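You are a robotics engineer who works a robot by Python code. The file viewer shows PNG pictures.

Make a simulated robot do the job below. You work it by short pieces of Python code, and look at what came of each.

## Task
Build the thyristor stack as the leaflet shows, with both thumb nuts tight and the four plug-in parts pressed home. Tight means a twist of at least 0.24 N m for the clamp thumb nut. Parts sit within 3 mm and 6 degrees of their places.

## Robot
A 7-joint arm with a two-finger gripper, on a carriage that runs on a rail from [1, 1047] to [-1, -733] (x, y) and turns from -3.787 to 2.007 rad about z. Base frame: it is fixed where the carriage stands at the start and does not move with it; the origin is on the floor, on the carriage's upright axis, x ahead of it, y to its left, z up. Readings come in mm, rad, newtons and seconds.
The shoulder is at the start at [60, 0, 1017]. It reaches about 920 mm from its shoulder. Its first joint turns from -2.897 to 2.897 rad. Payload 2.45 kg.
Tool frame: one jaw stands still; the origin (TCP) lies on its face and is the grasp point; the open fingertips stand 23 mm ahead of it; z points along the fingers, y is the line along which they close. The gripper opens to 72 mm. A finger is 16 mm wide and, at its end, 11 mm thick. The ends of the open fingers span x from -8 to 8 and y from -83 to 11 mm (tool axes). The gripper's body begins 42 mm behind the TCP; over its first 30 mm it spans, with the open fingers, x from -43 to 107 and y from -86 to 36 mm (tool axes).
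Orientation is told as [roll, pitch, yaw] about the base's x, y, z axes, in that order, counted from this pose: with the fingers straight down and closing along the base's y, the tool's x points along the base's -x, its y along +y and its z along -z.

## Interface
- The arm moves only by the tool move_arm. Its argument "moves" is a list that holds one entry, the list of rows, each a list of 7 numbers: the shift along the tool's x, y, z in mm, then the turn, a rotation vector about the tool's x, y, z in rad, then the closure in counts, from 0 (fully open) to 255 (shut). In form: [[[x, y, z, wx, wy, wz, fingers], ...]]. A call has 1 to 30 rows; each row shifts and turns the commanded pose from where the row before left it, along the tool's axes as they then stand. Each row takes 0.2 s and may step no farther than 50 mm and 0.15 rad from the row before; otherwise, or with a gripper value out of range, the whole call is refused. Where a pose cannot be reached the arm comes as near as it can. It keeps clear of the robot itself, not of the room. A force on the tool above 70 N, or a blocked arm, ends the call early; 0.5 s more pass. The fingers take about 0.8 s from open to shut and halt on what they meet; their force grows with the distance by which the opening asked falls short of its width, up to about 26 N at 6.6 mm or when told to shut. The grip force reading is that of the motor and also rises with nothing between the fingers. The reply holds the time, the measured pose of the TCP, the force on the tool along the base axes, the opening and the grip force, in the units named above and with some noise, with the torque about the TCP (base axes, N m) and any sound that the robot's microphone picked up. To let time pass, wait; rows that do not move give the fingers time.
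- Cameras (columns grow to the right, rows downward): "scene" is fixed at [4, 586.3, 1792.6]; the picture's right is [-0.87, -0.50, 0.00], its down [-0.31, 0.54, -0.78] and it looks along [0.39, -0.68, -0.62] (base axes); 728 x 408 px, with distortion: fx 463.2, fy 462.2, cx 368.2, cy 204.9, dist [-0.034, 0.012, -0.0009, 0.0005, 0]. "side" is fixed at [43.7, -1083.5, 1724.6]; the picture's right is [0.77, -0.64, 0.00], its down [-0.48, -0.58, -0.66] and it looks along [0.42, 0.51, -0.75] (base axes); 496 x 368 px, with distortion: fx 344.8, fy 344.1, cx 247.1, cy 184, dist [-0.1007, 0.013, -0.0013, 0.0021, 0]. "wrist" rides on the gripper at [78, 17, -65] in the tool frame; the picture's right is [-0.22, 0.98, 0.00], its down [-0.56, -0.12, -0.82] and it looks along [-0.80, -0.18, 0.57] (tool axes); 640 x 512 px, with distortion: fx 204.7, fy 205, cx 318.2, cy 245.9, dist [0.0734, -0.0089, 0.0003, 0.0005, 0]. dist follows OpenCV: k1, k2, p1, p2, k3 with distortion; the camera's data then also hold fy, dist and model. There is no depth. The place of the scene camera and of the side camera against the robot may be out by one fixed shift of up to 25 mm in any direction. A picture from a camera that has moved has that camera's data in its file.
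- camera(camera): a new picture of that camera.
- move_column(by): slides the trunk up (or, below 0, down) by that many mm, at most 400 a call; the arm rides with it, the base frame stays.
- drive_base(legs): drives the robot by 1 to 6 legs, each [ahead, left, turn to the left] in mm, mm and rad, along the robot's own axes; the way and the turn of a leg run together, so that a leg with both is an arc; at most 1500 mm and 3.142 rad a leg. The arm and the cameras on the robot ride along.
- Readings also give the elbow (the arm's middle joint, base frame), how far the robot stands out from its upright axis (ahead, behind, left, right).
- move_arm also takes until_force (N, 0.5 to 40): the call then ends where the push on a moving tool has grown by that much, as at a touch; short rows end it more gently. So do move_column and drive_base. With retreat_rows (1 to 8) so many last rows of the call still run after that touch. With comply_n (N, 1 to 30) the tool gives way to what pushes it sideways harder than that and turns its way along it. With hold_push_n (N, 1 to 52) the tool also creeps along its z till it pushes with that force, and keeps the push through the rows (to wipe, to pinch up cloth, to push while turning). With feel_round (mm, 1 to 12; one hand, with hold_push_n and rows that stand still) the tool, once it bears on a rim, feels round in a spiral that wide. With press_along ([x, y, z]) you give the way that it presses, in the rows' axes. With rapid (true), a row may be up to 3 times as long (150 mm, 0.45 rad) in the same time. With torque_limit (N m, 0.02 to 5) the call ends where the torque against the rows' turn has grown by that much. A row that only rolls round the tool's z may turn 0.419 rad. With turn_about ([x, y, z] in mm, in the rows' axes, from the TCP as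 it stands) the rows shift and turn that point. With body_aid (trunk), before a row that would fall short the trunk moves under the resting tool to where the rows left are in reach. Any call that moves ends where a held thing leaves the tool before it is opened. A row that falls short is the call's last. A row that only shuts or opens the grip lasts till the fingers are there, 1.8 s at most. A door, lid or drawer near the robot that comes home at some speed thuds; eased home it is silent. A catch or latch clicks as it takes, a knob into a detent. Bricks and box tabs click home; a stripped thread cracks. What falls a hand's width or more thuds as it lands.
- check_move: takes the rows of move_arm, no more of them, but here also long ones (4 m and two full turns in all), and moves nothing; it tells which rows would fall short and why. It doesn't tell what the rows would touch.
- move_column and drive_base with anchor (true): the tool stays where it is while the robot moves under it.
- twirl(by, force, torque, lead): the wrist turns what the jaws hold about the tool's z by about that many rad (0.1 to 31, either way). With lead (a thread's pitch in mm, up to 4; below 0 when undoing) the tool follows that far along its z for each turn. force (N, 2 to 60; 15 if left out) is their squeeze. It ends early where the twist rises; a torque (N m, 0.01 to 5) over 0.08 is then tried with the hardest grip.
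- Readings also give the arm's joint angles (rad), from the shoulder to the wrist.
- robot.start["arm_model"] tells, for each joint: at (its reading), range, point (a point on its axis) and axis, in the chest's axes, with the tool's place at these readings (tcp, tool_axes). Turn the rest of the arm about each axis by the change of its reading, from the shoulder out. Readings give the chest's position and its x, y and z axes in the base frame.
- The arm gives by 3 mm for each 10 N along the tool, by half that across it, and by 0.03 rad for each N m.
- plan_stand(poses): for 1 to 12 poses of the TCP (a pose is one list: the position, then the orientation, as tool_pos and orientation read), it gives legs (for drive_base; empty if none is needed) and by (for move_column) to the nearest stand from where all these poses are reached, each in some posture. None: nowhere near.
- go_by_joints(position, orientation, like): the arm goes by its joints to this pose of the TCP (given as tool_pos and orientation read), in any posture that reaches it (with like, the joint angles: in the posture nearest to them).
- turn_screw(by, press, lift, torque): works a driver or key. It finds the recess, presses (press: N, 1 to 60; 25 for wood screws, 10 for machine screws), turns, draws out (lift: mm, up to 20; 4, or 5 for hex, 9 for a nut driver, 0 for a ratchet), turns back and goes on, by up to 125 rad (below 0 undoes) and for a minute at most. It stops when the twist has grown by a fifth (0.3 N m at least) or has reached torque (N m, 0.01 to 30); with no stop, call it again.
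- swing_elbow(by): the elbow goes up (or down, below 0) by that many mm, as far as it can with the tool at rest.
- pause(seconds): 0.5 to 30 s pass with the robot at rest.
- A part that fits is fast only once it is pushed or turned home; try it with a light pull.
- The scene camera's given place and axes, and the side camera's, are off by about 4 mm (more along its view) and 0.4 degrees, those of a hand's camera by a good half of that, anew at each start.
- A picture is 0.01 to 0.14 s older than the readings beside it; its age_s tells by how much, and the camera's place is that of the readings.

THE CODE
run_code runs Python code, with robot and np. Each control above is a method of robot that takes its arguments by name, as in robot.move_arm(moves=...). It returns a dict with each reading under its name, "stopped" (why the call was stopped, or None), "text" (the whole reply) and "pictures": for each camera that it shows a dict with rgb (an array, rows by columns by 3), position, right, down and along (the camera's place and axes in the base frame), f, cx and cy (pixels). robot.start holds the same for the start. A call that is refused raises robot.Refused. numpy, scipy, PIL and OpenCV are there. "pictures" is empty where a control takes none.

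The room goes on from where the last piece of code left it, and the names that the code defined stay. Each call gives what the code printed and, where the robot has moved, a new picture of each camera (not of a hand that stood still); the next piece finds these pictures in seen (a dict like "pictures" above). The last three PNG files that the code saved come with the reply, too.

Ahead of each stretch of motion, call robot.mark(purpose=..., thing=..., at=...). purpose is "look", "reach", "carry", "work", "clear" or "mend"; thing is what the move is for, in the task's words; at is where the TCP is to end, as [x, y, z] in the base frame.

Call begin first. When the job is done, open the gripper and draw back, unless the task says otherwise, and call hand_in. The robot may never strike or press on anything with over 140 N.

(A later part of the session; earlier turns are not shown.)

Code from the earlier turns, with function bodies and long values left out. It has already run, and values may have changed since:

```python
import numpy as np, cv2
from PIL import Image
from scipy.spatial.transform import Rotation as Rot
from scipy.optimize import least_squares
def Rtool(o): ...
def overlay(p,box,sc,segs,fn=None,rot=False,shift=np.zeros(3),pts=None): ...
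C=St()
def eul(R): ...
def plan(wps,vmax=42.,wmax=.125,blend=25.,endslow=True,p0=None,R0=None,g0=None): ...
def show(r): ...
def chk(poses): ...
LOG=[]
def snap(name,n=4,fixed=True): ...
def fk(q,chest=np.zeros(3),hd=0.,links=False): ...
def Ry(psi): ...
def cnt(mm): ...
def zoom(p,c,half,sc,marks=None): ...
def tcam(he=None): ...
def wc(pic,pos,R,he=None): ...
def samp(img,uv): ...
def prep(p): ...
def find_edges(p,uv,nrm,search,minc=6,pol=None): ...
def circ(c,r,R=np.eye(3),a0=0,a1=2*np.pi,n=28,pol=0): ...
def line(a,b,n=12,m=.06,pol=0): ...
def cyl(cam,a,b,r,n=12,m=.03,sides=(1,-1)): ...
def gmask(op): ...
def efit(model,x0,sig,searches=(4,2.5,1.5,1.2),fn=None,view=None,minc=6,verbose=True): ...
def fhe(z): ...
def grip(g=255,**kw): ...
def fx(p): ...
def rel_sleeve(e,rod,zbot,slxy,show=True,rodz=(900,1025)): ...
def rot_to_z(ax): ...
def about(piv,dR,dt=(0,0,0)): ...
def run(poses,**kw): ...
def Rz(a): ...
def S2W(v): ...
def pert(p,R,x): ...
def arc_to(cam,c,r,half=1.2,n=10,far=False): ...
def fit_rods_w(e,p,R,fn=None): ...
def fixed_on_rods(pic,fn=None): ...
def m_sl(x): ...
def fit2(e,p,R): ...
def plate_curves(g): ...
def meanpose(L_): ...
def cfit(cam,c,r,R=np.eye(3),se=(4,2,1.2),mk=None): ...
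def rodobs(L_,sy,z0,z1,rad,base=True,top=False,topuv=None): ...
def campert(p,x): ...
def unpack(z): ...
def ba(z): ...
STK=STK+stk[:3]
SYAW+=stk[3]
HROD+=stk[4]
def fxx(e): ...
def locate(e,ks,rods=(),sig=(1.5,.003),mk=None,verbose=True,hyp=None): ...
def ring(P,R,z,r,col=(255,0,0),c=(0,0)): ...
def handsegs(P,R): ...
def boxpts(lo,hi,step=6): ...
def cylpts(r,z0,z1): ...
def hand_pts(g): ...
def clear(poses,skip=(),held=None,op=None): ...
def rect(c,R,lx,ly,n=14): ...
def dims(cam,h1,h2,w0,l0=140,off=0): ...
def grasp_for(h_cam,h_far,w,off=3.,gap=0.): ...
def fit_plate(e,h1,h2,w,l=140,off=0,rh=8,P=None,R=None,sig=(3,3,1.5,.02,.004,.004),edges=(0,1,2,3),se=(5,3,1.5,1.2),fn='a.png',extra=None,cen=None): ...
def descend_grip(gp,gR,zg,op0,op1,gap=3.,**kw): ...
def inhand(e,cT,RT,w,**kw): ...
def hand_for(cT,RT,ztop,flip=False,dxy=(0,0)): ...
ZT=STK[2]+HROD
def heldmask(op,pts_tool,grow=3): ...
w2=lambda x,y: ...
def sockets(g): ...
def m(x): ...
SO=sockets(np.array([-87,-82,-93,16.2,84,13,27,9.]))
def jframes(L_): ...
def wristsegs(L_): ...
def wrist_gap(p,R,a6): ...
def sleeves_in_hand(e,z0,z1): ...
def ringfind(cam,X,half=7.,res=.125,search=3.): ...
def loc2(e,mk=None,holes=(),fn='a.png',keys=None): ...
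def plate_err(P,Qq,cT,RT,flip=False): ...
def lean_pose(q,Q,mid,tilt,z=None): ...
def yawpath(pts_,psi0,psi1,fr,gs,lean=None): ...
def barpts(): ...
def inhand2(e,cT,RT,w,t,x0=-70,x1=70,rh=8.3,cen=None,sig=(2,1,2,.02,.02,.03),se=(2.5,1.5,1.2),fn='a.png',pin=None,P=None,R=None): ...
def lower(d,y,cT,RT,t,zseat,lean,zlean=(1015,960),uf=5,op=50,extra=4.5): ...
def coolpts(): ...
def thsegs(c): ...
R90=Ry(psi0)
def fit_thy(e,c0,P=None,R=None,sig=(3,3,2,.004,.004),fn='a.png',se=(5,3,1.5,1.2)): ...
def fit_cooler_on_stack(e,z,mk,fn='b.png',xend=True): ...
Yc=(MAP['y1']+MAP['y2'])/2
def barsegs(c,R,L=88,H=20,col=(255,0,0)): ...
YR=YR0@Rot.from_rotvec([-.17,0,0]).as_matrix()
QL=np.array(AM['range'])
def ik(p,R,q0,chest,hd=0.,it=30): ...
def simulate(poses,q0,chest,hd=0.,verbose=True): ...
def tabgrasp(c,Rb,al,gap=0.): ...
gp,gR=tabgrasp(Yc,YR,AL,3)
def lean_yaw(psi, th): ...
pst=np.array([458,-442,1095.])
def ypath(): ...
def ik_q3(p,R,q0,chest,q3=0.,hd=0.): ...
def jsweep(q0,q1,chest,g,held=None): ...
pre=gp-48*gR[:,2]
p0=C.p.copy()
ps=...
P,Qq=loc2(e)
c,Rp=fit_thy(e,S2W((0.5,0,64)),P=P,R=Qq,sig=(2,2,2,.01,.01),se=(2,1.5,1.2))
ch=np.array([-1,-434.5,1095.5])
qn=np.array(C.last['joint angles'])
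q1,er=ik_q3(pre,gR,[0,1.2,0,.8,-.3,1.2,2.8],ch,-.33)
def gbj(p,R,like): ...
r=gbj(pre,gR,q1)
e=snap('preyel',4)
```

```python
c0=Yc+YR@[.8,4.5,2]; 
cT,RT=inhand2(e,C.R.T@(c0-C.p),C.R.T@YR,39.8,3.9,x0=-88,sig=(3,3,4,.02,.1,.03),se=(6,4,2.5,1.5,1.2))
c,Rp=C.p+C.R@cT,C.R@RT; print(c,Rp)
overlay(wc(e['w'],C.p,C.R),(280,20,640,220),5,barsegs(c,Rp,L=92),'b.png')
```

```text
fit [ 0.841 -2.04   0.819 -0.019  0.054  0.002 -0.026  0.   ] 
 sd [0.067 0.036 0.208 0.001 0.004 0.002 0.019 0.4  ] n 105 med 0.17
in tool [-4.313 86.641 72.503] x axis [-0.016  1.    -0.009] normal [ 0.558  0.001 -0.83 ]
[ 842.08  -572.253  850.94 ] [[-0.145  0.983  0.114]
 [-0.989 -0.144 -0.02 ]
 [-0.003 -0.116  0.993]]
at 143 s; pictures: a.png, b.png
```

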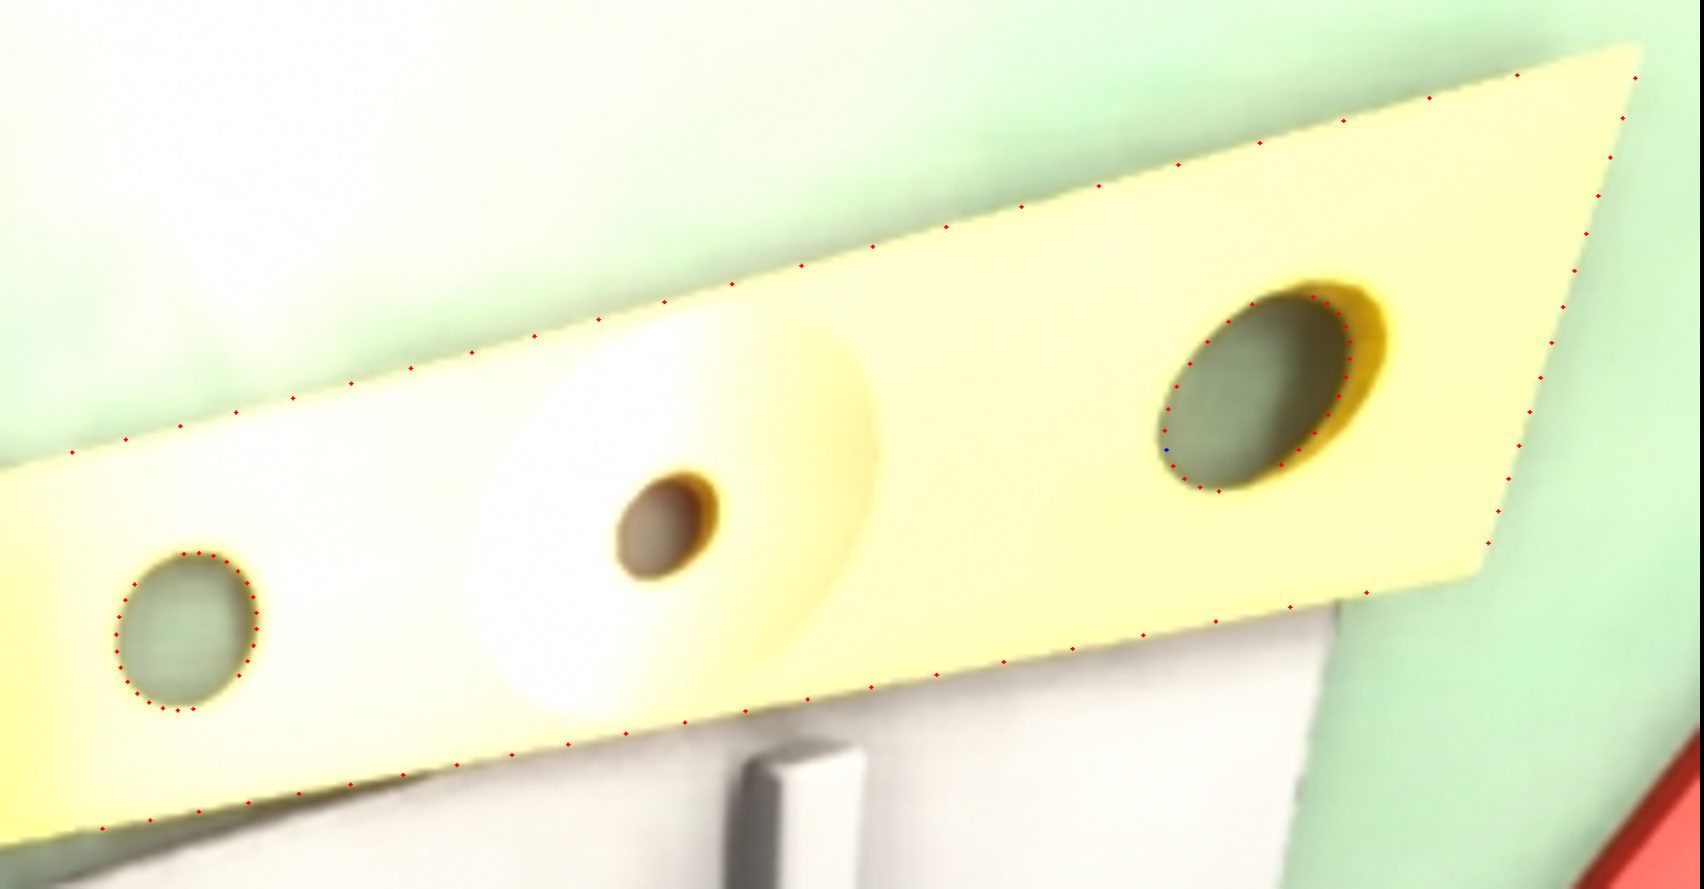

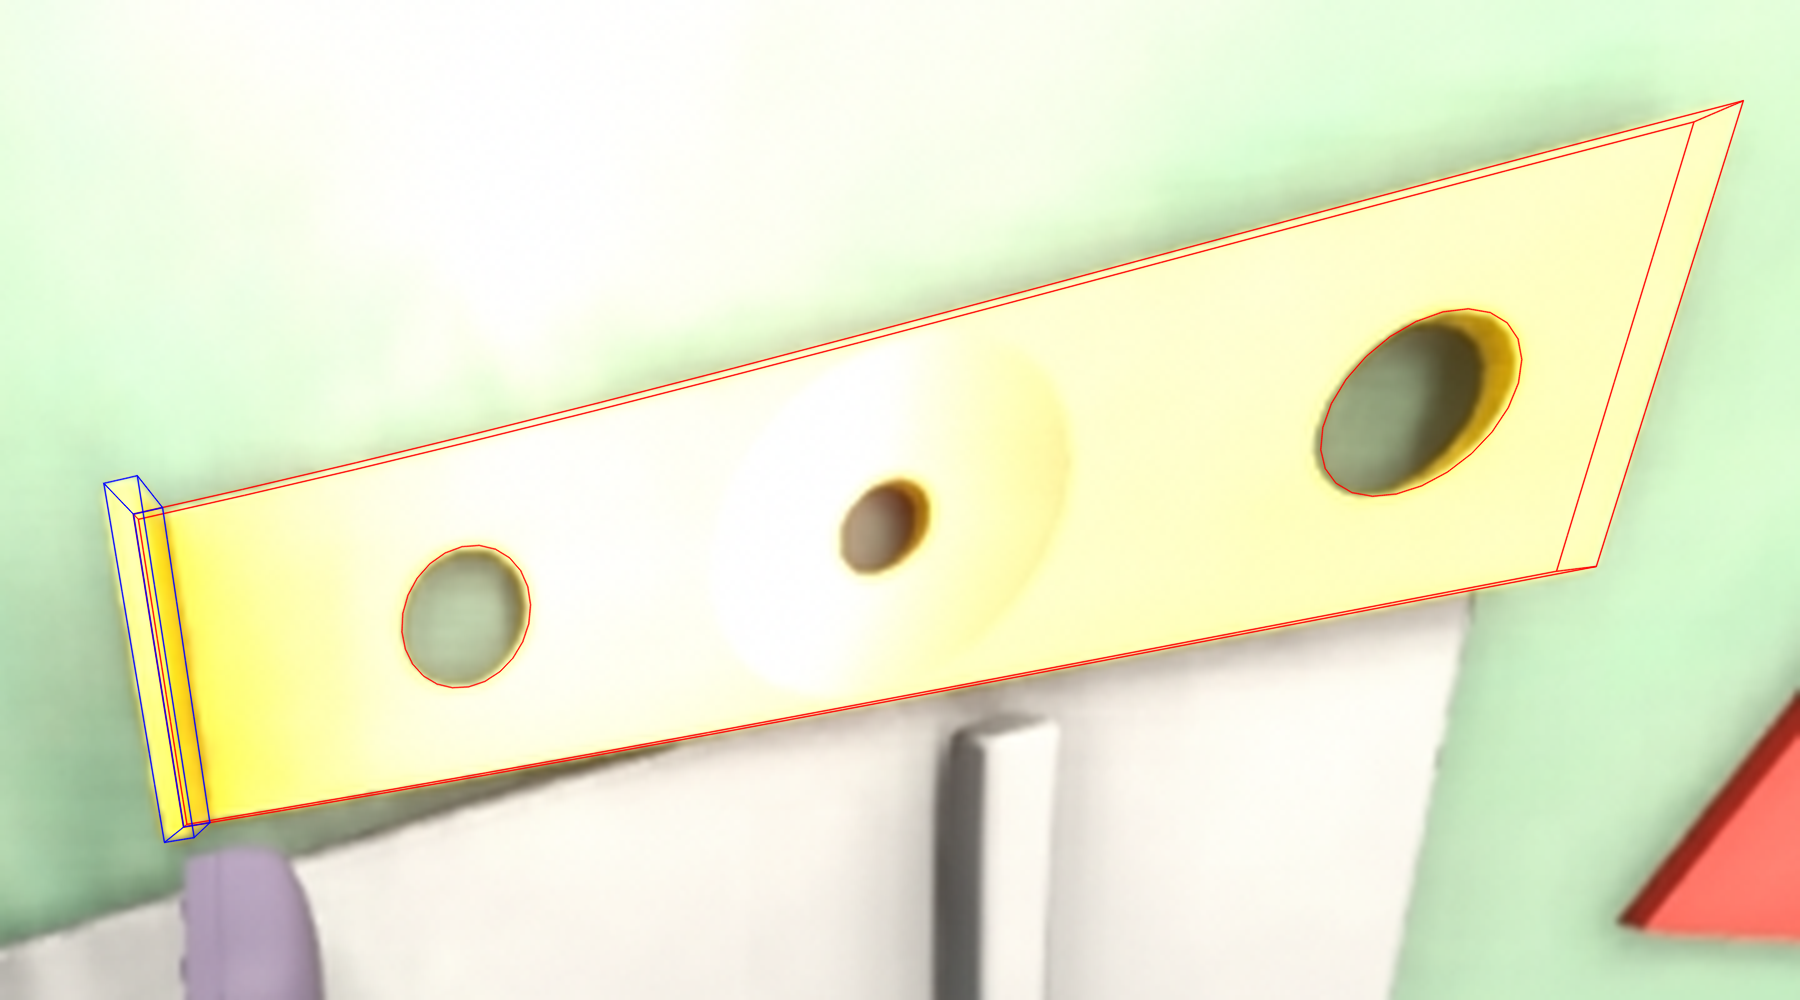

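```python
AL=np.radians(35); gp,gR=tabgrasp(c,Rp,AL,0); ty,tz=gR[:,1],gR[:,2]; print(gp,eul(gR))
robot.mark(purpose='reach',thing='yellow busbar',at=[float(v) for v in gp])
ps=[(gp+3*ty-32*tz,gR,cnt(24)),(gp+3*ty-14*tz,gR,cnt(20)),(gp+2.5*ty-4*tz,gR,cnt(17)),(gp+1.2*ty,gR,cnt(14)),(gp+.1*ty,gR,cnt(12))]
chk(ps); simulate(ps,C.last['joint angles'],ch)
r=run(ps,until_force=5)
if not r['stopped']:
    r=grip(255); e=snap('gripyel',4,fixed=False)
    cT,RT=inhand2(e,C.R.T@(c-C.p),C.R.T@Rp,39.8,3.9,x0=-88,sig=(2,2,2,.02,.03,.03),se=(4,2.5,1.5,1.2))
```

```text
[ 849.7   -484.51   877.221] [-0.004  0.495  2.994]
5 every row is in reach
q end [-0.074  1.35  -0.406  0.741  0.331  0.719  2.827] min [-0.09   1.243 -0.406  0.741  0.331  0.664  2.795] max [-0.073  1.35  -0.384  0.899  0.346  0.719  2.827] err 0.0 arm-rod 42.3 end 42.3
t 146.0 pos [849.7, -485.1, 877.2] ori [0.0, 0.494, 2.996] F [0.3, -0.2, -0.3]  T [0.01, 0.01, 0.02] open 12.1 gf 0.1 stop: None
   err [ 0.014 -0.491 -0.021] [-0.0029  0.0014  0.0003] q [-0.065, 1.351, -0.41, 0.742, 0.337, 0.721, 2.819]
t 146.6 pos [849.8, -484.7, 877.3] ori [0.002, 0.493, 2.998] F [0.7, 1.6, -0.1] [0.13, 0.23, 0.14] T [-0.08, 0.04, 0.01] open 3.8 gf 24.1 stop: None
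   err [ 0.114 -0.091  0.079] [-0.0045  0.0027  0.0014] q [-0.066, 1.351, -0.414, 0.742, 0.335, 0.721, 2.82]
cam in tool [ 78.656  17.715 -65.208] [-0.0005  0.0061 -0.0011]
fit [ 0.674 -0.096 -1.735 -0.004 -0.028  0.007  0.102  0.   ] 
 sd [0.075 0.037 0.208 0.001 0.007 0.003 0.028 0.4  ] n 80 med 0.27
in tool [-8.834 88.574 26.732] x axis [-0.008  1.     0.004] normal [ 0.596  0.007 -0.803]
at 147 s; pictures: scene, wrist, side, a.png
```

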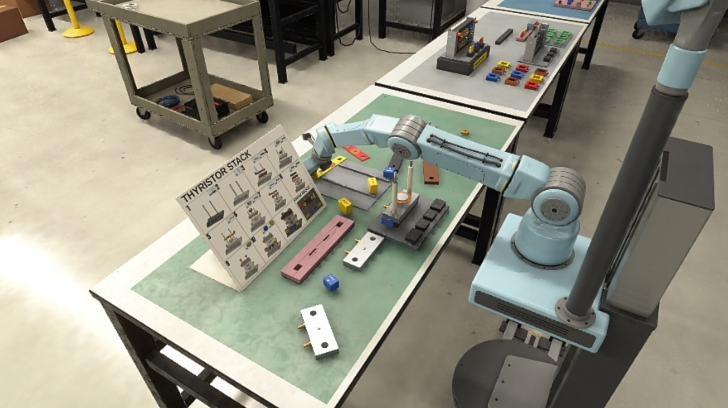

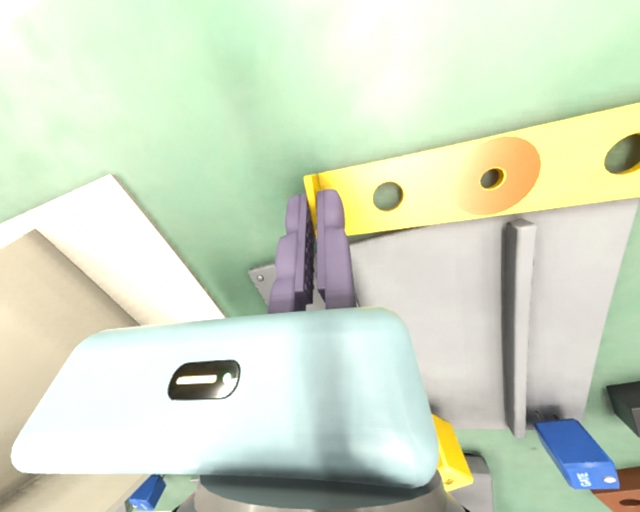

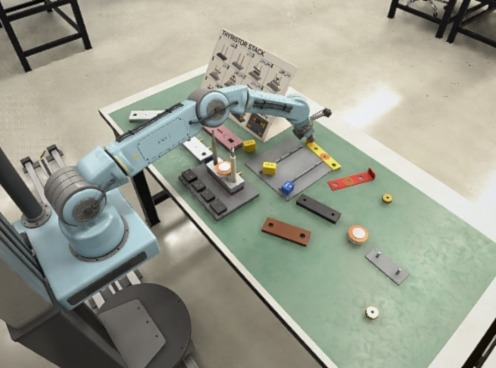

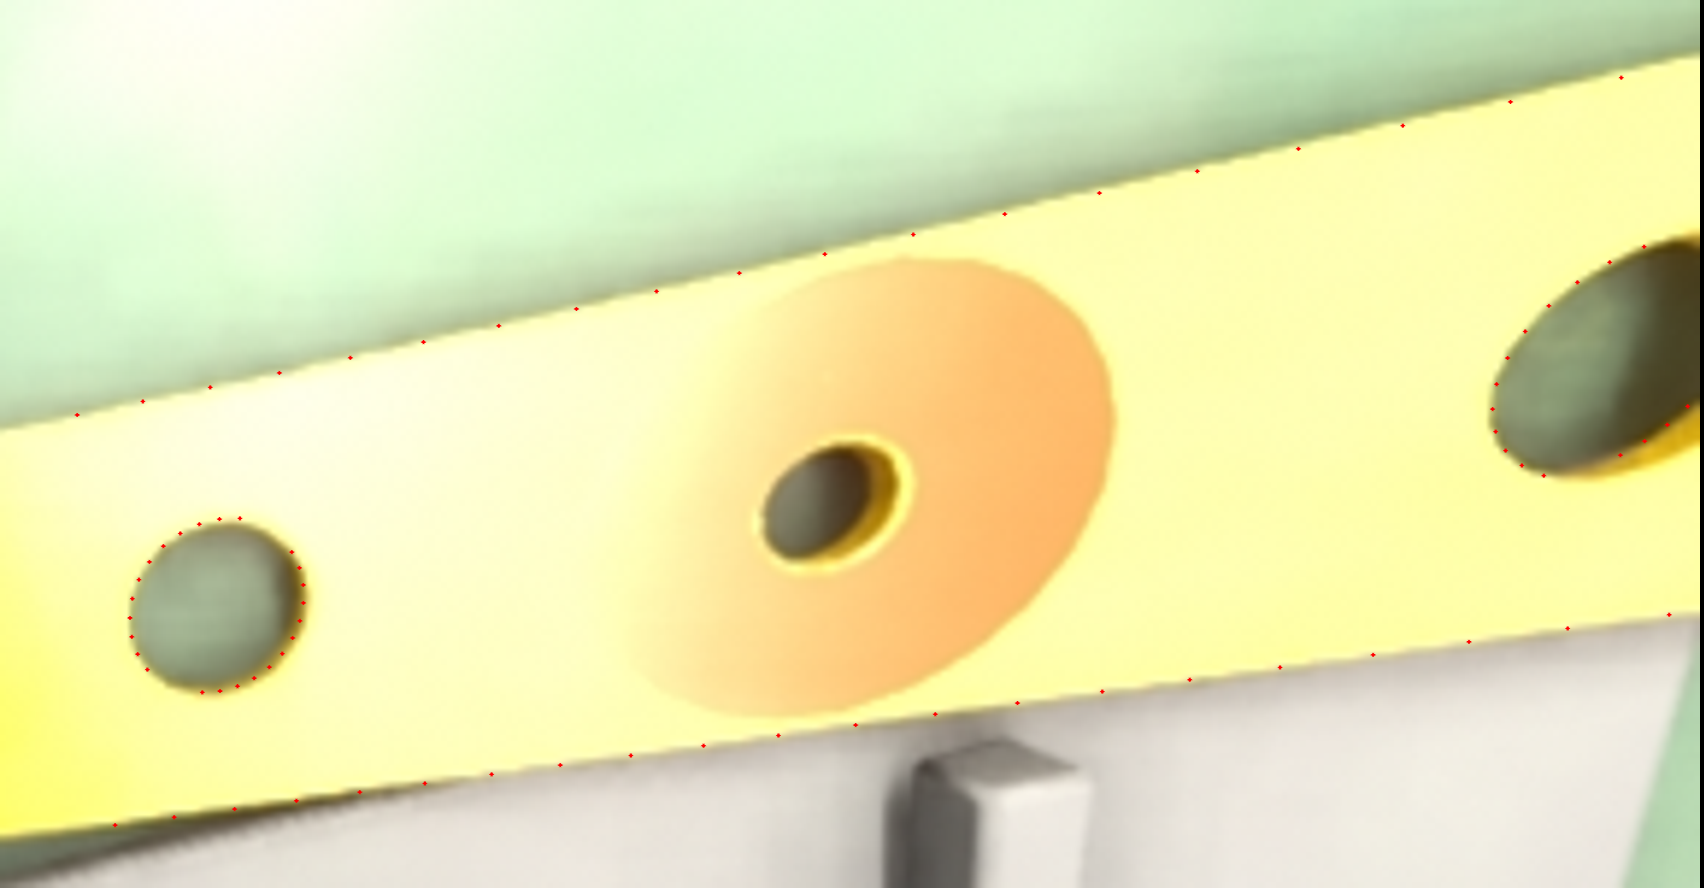

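```python
robot.mark(purpose='carry',thing='yellow busbar',at=[497,-531,955])
p0=C.p.copy(); cT_g,RT_g=cT.copy(),RT.copy()
run([(p0+[-.3,0,3],C.R,255),(p0+[-2,0,12],C.R,255),(p0+[-6,0,28],C.R,255),(p0+[-10,0,42],C.R,255)])
e=snap('liftyel',4)
cT,RT=inhand2(e,cT,RT,39.8,3.9,x0=-88,sig=(1,2,5,.03,.05,.06),se=(7,4,2.5,1.5,1.2),cen=18.9)
print(Rot.from_matrix(RT_g.T@RT).as_rotvec())
```

```text
t 147.9 pos [839.6, -483.6, 918.7] ori [-0.005, 0.493, 2.994] F [0.4, 0.2, -2.0]  T [0.16, -0.01, 0.0] open 3.8 gf 24.5 stop: None
   err [-0.086  1.009 -0.521] [0.0016 0.0018 0.0007] q [-0.082, 1.239, -0.405, 0.866, 0.342, 0.712, 2.786]
cam in tool [ 77.046  17.663 -65.857] [ 0.0015  0.0035 -0.002 ]
fit [-0.508  0.11  -2.73   0.006  0.004  0.002 -0.064 -0.336] 
 sd [0.071 0.027 0.142 0.001 0.005 0.002 0.023 0.034] n 110 med 0.14
in tool [-10.369  88.046  28.988] x axis [-0.004  1.     0.009] normal [ 0.593  0.01  -0.805]
[0.004 0.002 0.006]
at 148 s; pictures: scene, wrist, side, a.png
```

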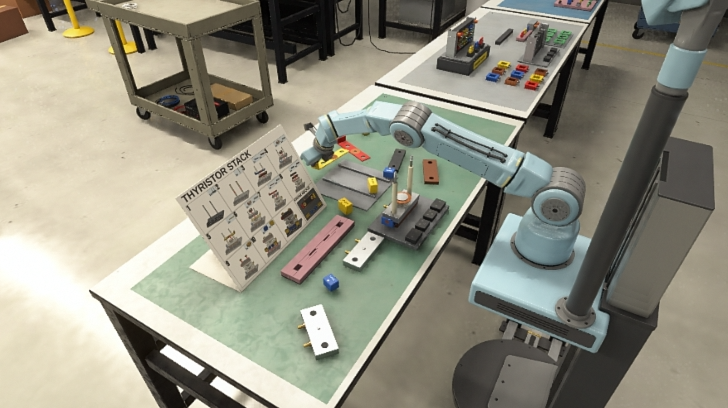

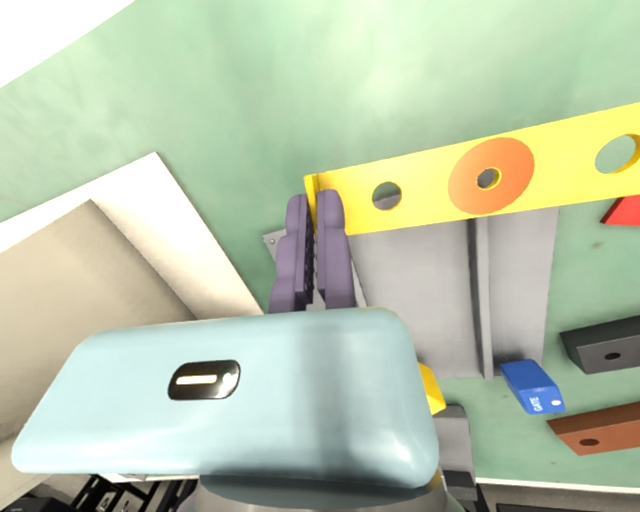

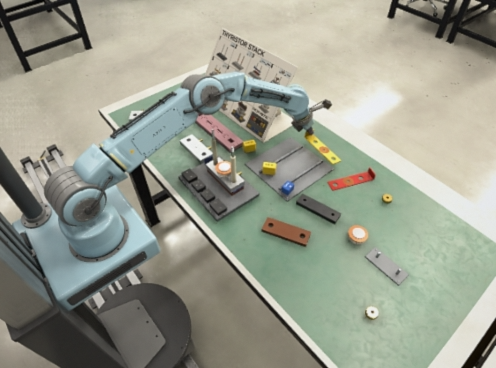

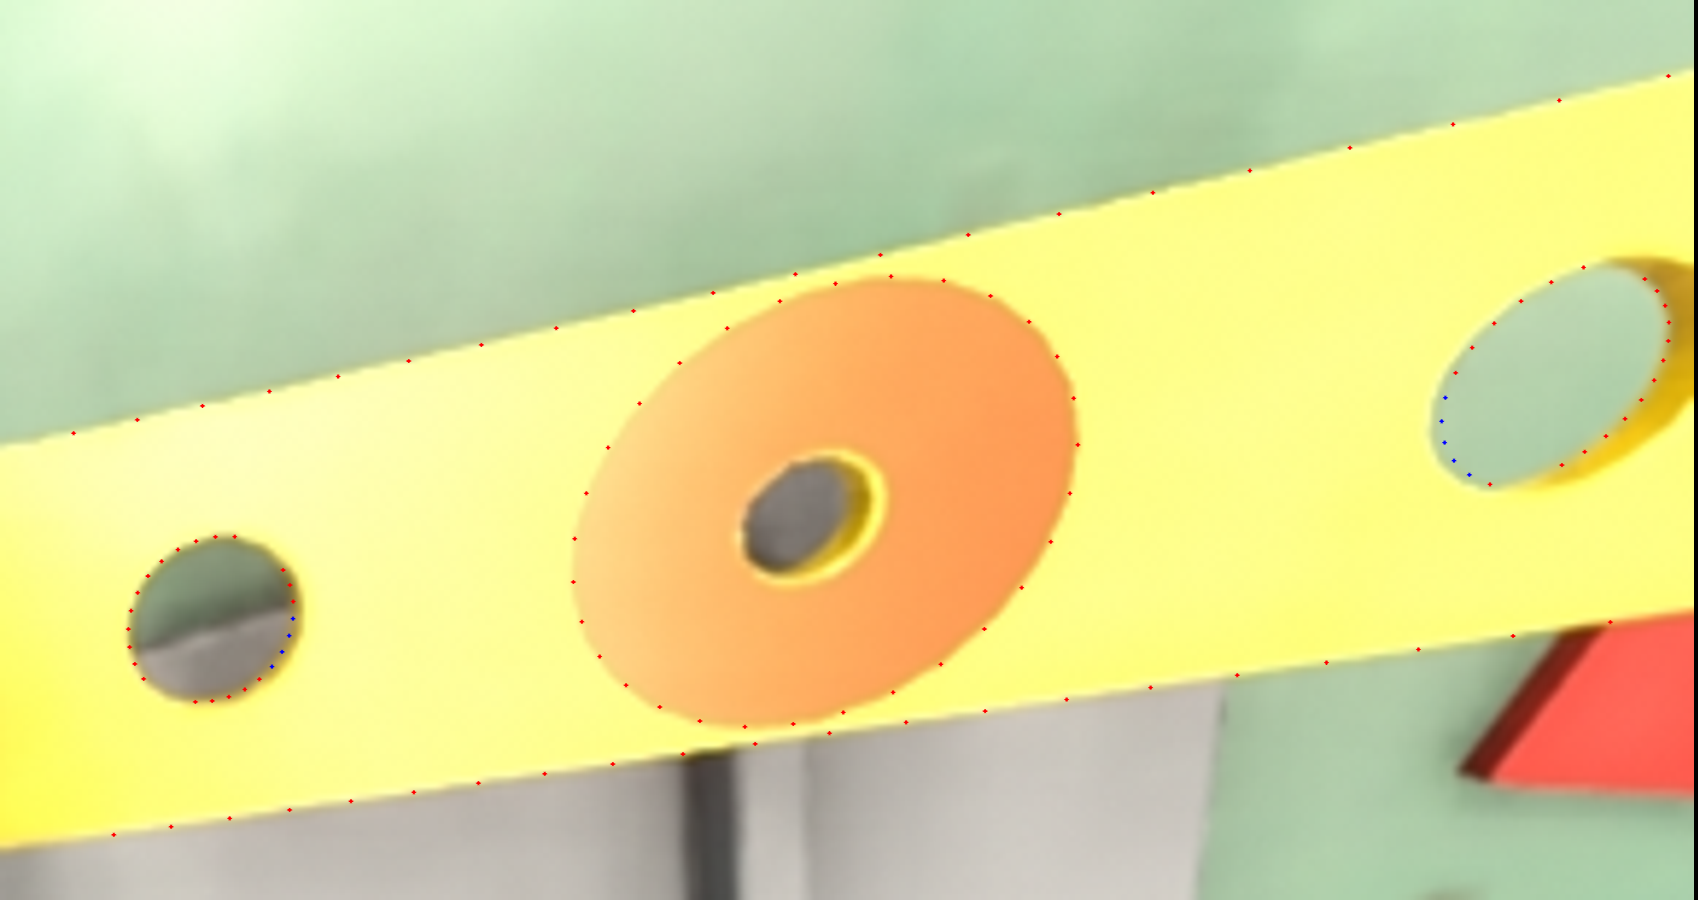

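```python
def barpts(): return np.vstack([boxpts((-92,-20,-4),(70,20,0)),boxpts((-92,-20,0),(-88,20,20))])
held=barpts()@RT.T+cT
hp,hR=hand_for(cT,RT,ZT+4+12,flip=True); print(hp,eul(hR))
Ra=lambda a:Rz(np.radians(a))@RT.T
ps=plan([((805,-505,965),Ra(-82)),((745,-555,1030),Ra(-38)),((665,-585,1085),Ra(8)),((575,-575,1106),Ra(52)),(hp+[8,-6,18],Ra(84)),(hp,hR)],blend=20,wmax=.138)
clear(ps,held=held,op=4); chk(ps); q,out=simulate(ps,C.last['joint angles'],ch)
ps2=[(hp-[0,0,dz],hR,255) for dz in np.linspace(10,ZT+16-(STK[2]+68),8)]
sv=(C.p,C.R); C.p,C.R=hp,hR; clear(ps2,op=4); C.p,C.R=sv; simulate(ps2,q,ch)
```

```text
[ 493.397 -530.916 1090.353] [ 0.012  0.635 -0.012]
clear: [(('held', 'rod'), 12.0), (('fixed', 'rod'), 30.9), (('body', 'leaflet'), 33.1), (('moving', 'rod'), 43.8), (('held', 'table'), 44.1)]
26 every row is in reach
q end [ 0.631  0.736  0.719  1.59  -1.045  2.01  -0.444] min [-0.065  0.733 -0.332  0.964 -1.045  0.399 -0.447] max [0.635 1.178 0.719 1.59  0.429 2.176 2.687] err 0.0002 arm-rod 103.8 end 165.1
clear: [(('body', 'rod'), 11.6), (('cam', 'rod'), 13.7), (('strut', 'rod'), 14.5), (('fixed', 'rod'), 19.1), (('flange', 'rod'), 32.3)]
q end [ 0.613  0.956  0.683  1.665 -1.028  1.685 -0.193] min [ 0.613  0.751  0.683  1.6   -1.039  1.685 -0.421] max [ 0.631  0.956  0.718  1.665 -1.021  1.981 -0.193] err 0.0 arm-rod 73.7 end 73.7
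at 148 s; pictures: scene, wrist, side
```

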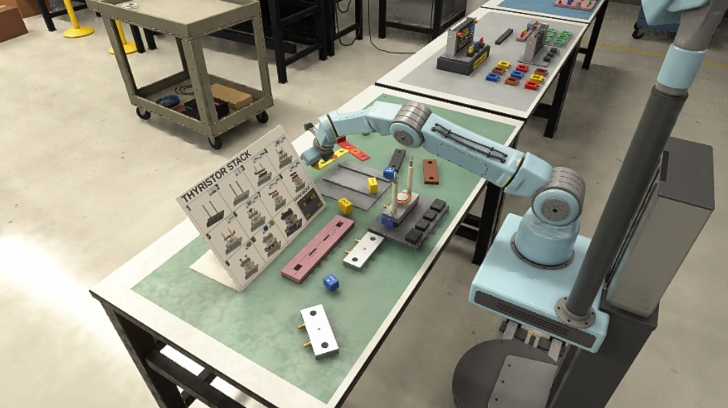

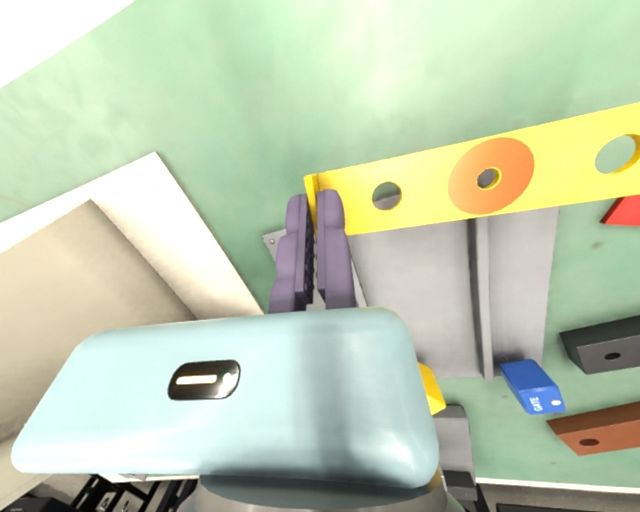

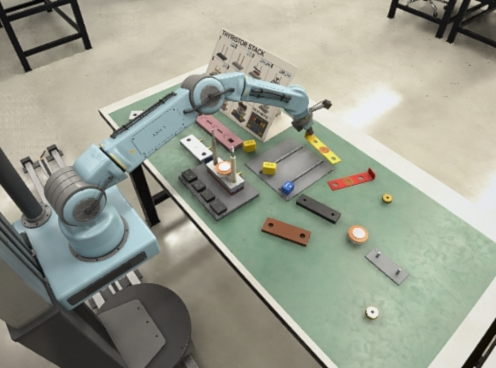

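```python
run(ps); e=snap('overyel',5)
cT1,RT1=inhand2(e,cT,RT,39.8,3.9,x0=-88,sig=(1,2,3,.03,.05,.04),se=(4,2.5,1.5,1.2),cen=18.6,fn='b.png')
cam=wc(e['w'],*meanpose(e))
sg=[(S2W((0,sy,0)),S2W((0,sy,HROD))) for sy in (50,-50)]+ring(S2W((0,50,HROD)),np.eye(3),0,3.1)+ring(S2W((0,-50,HROD)),np.eye(3),0,3.1)+ring(S2W((.6,0,64)),np.eye(3),0,19)
overlay(cam,(240,0,640,300),4.4,sg,'a.png',pts=list(SO.values()))
```

```text
t 153.6 pos [493.3, -530.7, 1090.4] ori [0.003, 0.633, -0.013] F [0.0, -0.2, -1.7]  T [-0.15, -0.06, 0.0] open 3.8 gf 24.4 stop: None
   err [-0.097  0.216  0.047] [-0.0071 -0.0014  0.0042] q [0.648, 0.74, 0.731, 1.59, -1.063, 2.016, -0.442]
cam in tool [ 78.028  16.988 -65.86 ] [-0.0012  0.0035 -0.0021]
fit [ 0.037 -0.369 -0.855 -0.    -0.002 -0.001  0.046  0.098] 
 sd [0.078 0.029 0.155 0.001 0.005 0.002 0.025 0.033] n 112 med 0.23
in tool [-11.173  88.075  29.458] x axis [-0.004  1.     0.008] normal [ 0.595  0.009 -0.804]
at 154 s; pictures: scene, wrist, side, b.png, a.png
```

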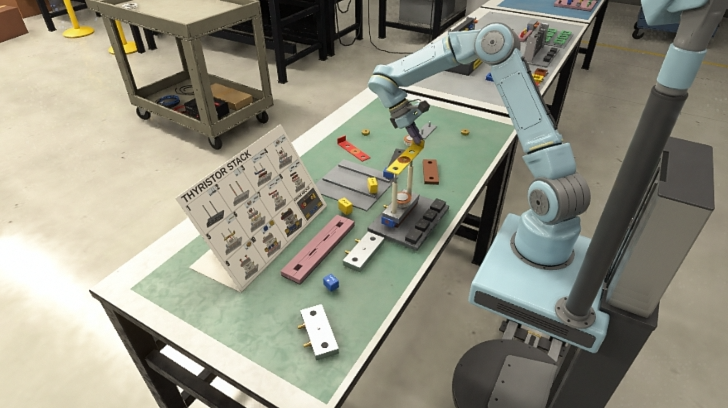

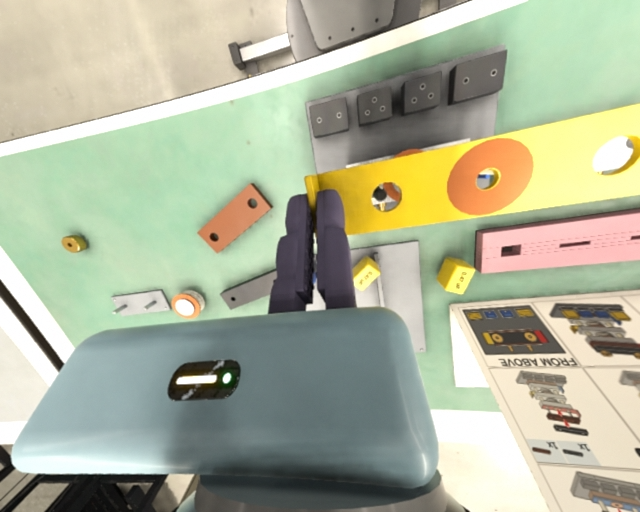

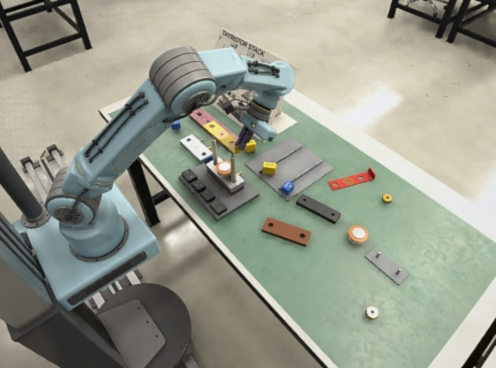

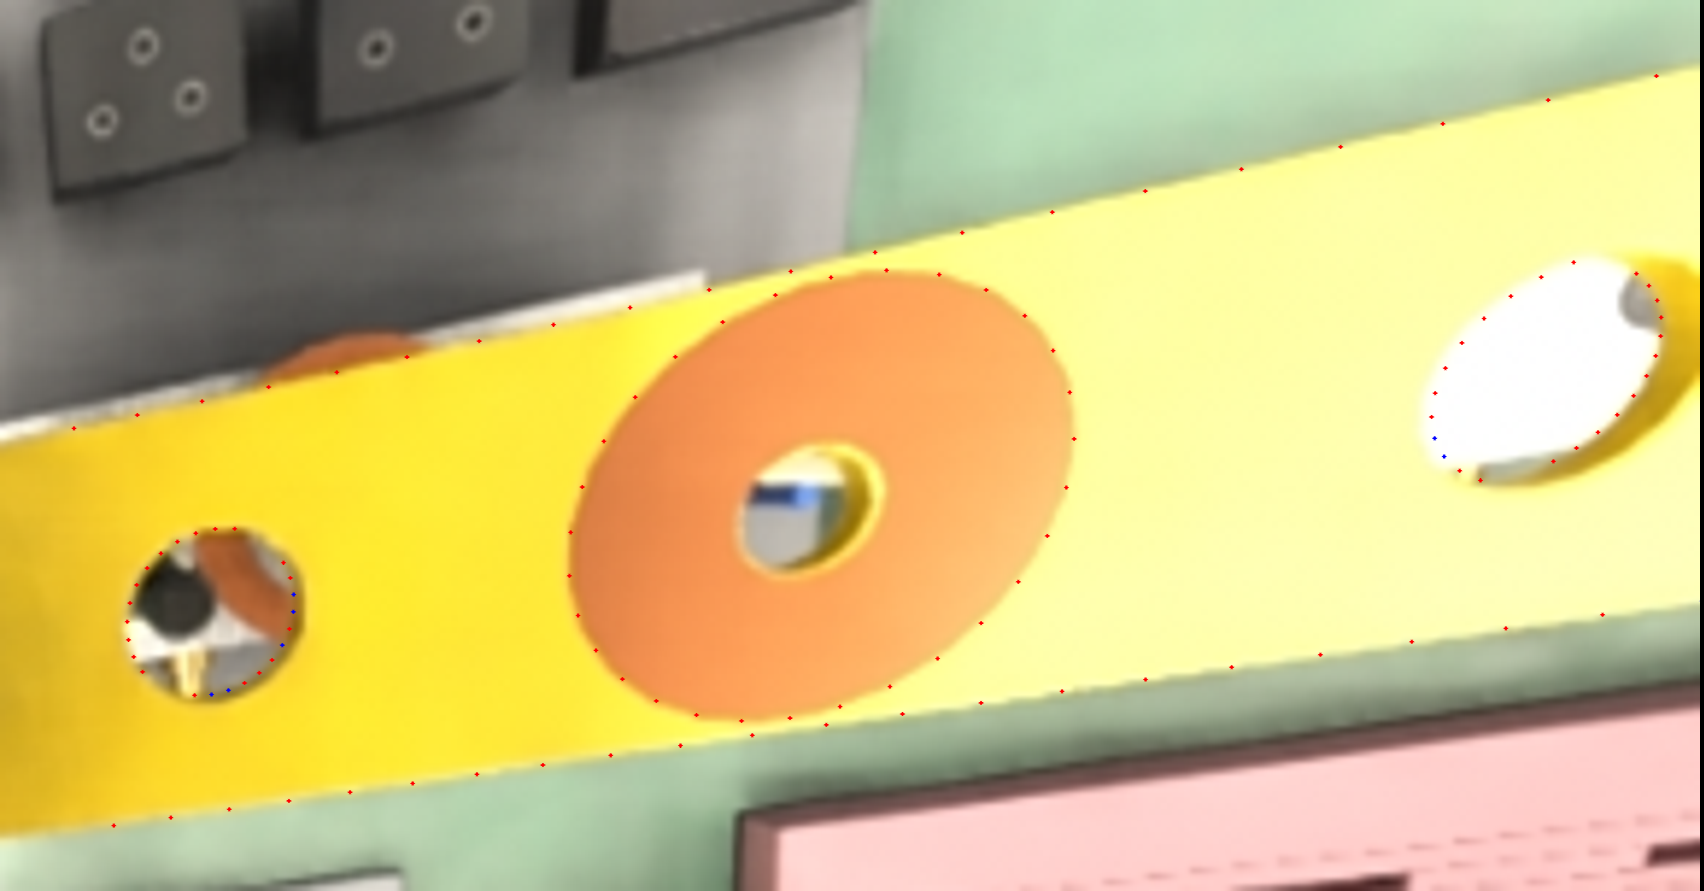

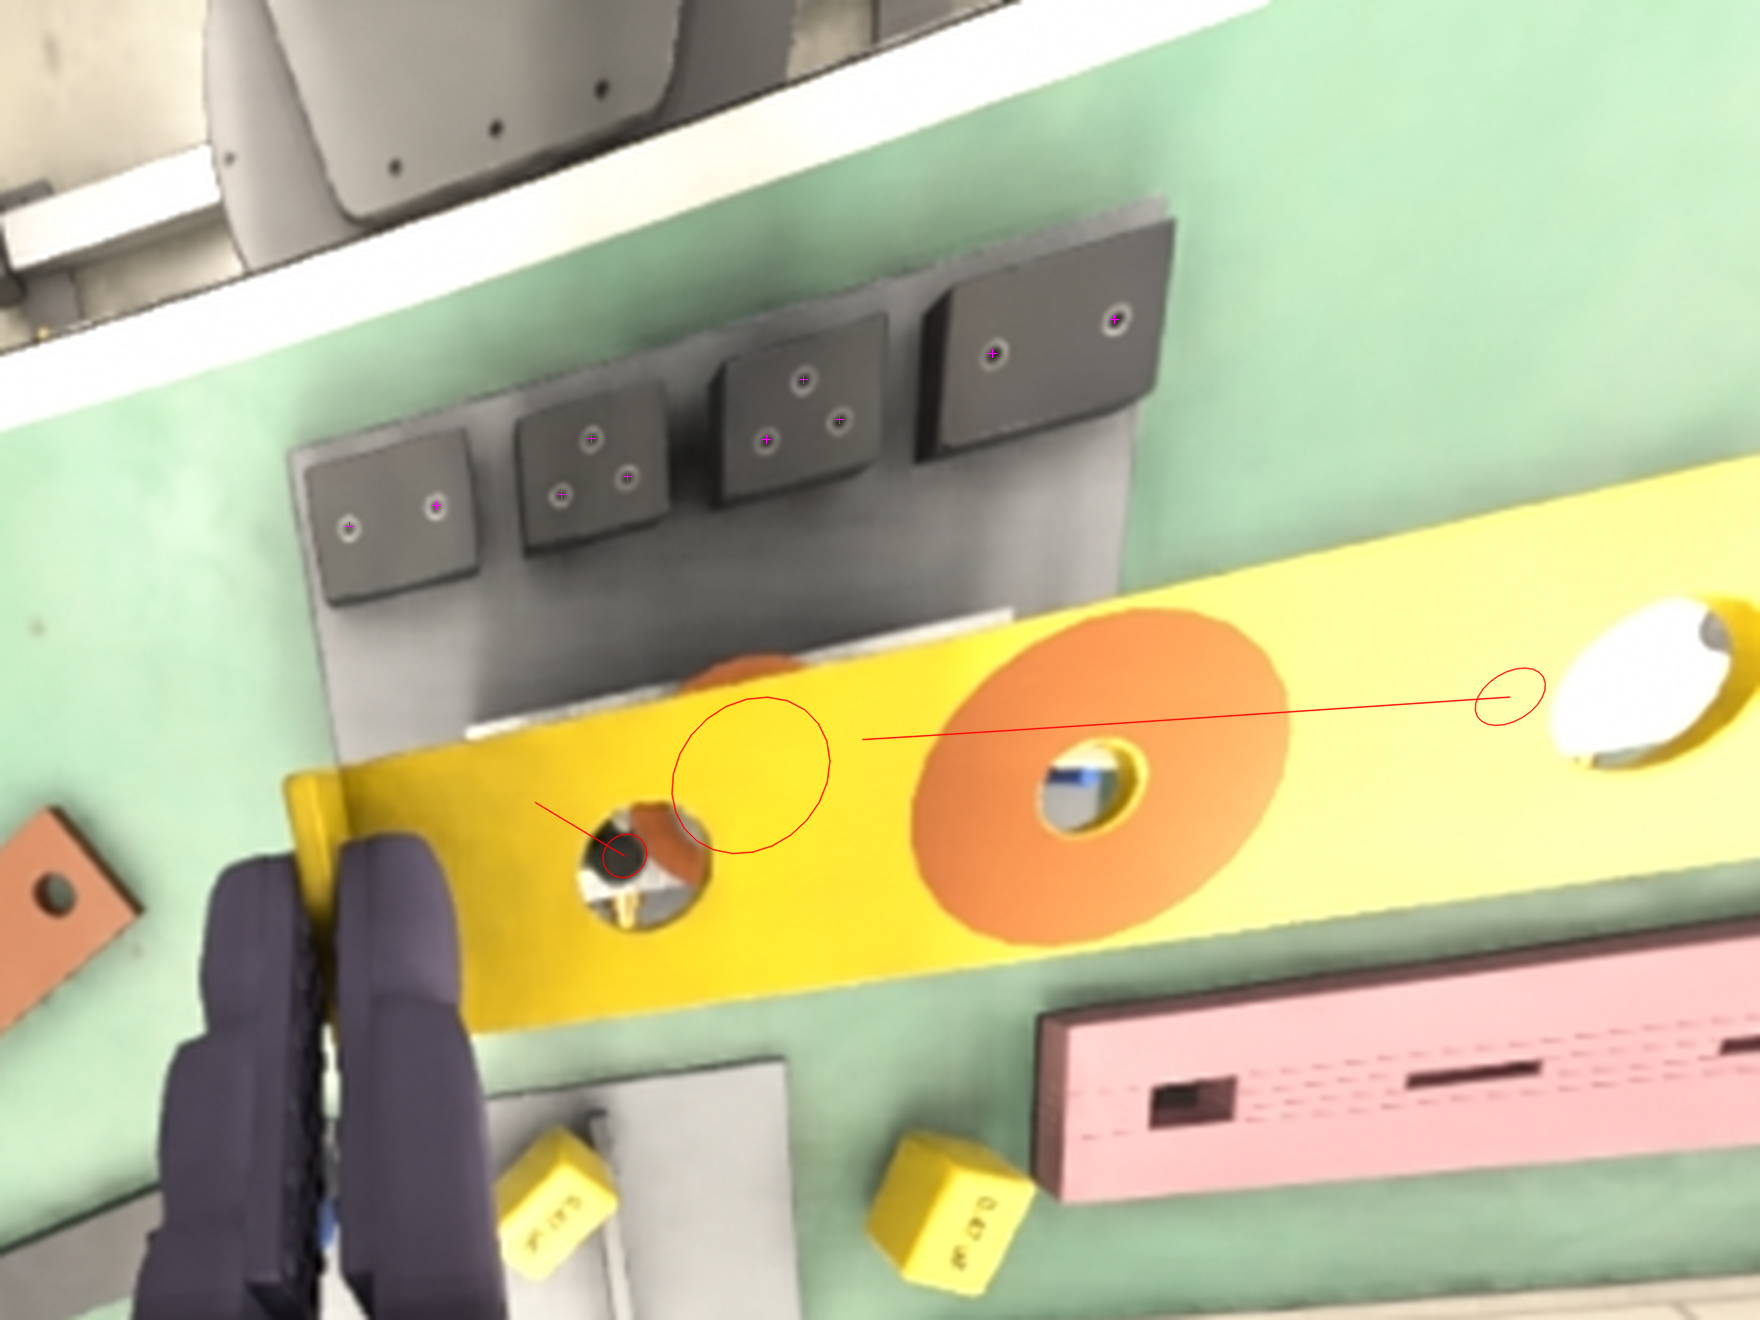

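```python
P,Qq=loc2(e,heldmask(4,held[held[:,1]<150]))
def holes_err(P,Qq,cT,RT):
    for s_,sy in ((-50,-50),(50,50)): print('hole',sy,P+Qq@(cT+RT@[s_,0,0])-S2W((0,sy,HROD)))
holes_err(P,Qq,cT1,RT1); plate_err(P,Qq,cT1,RT1,True)
t0=tcam(); camT=dict(e['w'],position=t0['position'],right=t0['right'],down=t0['down'],along=t0['along'])
ims=[overlay(dict(camT,rgb=L_['w']['rgb']),(295,160,420,245),7,barsegs(c_,R_,L=92)) for L_,c_,R_ in ((LOG[-3],cT_g,RT_g),(e,cT1,RT1))]
Image.fromarray(np.hstack(ims)).save('a.png')
```

```text
n 10 res px [0.12 0.1  0.17 0.13 0.14 0.01 0.02 0.12 0.13 0.18] sd [0.404 0.385 0.428]
located [ 492.755 -530.216 1089.542] minus cmd [-0.642  0.699 -0.81 ] [-0.007  0.     0.005]
hole -50 [-0.47   0.491 14.04 ]
hole 50 [-0.896  0.496 13.421]
plate vs stack [ -0.683   0.494 199.275] yaw err 0.0043 normal [-0.002  0.006  1.   ]
at 154 s; pictures: a.png
```

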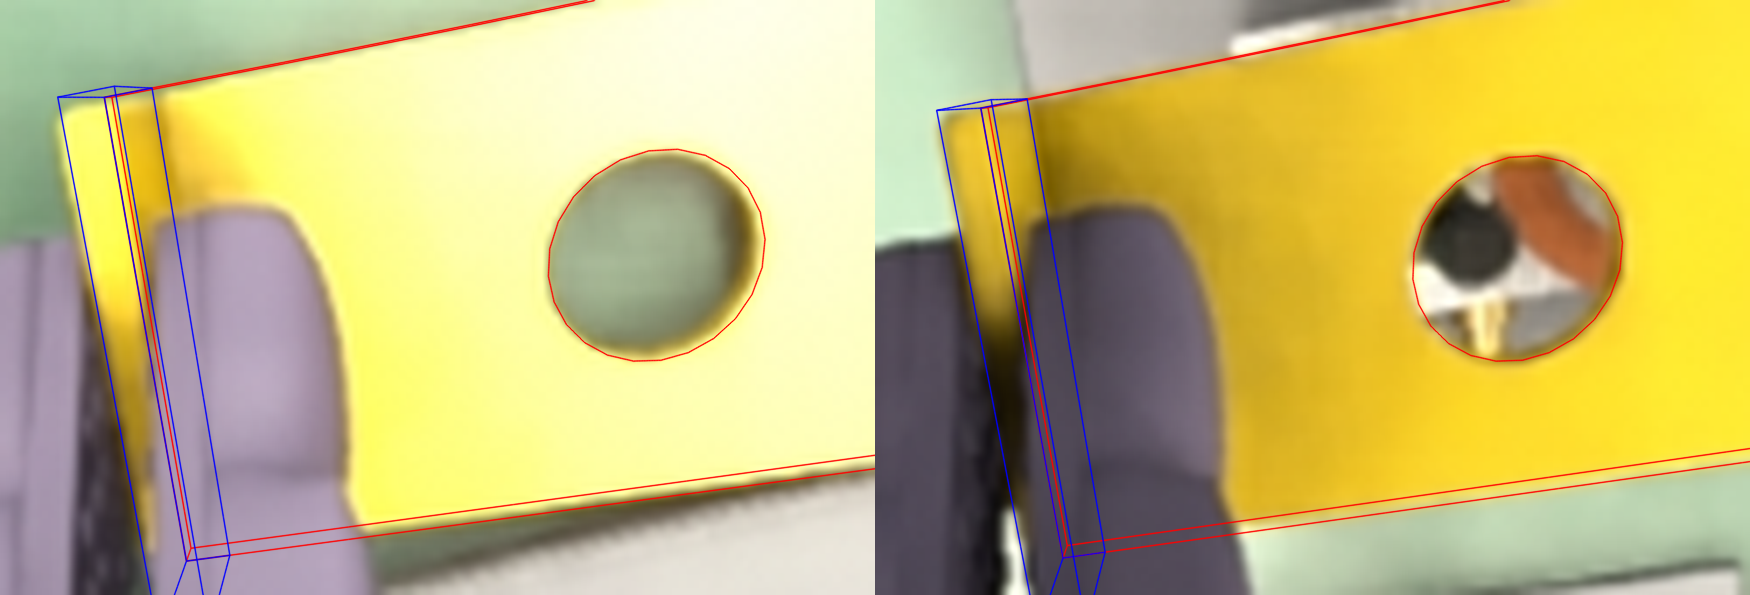

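```python
cT,RT=cT1,RT1
r=lower(np.array([-.7,.5]),.004,cT,RT,4,959.5,0,op=4,uf=3.5,extra=5.5); e=snap('seatyel',4)
P,Qq=loc2(e,heldmask(4,held[held[:,1]<150])); plate_err(P,Qq,cT,RT,True)
```

```text
clear: [(('cam', 'rod'), 11.7), (('body', 'rod'), 12.3), (('strut', 'rod'), 14.8), (('fixed', 'rod'), 19.6), (('flange', 'rod'), 33.0)]
t 160.2 pos [494.4, -531.3, 957.3] ori [0.011, 0.637, -0.017] F [0.2, -0.1, -2.2]  T [-0.11, -0.02, -0.03] open 3.8 gf 23.5 stop: stopped in row 12: the force on the tool changed by as much as was asked; the commanded pose now lies on the row's line, as far along as the tool got
   >> ['']
   cmd now [ 493.743 -531.442  957.3  ]
cam in tool [ 78.266  16.996 -64.439] [-0.0022  0.0041 -0.0012]
n 6 res px [0.22 0.06 0.11 0.06 0.25 0.06] sd [0.19  0.217 0.289]
located [ 492.956 -531.023  956.83 ] minus cmd [-0.787  0.419 -0.47 ] [-0.     0.005 -0.   ]
plate vs stack [ 0.182 -0.054 67.178] yaw err -0.0047 normal [ 0.003 -0.     1.   ]
at 160 s; pictures: scene, wrist, side
```

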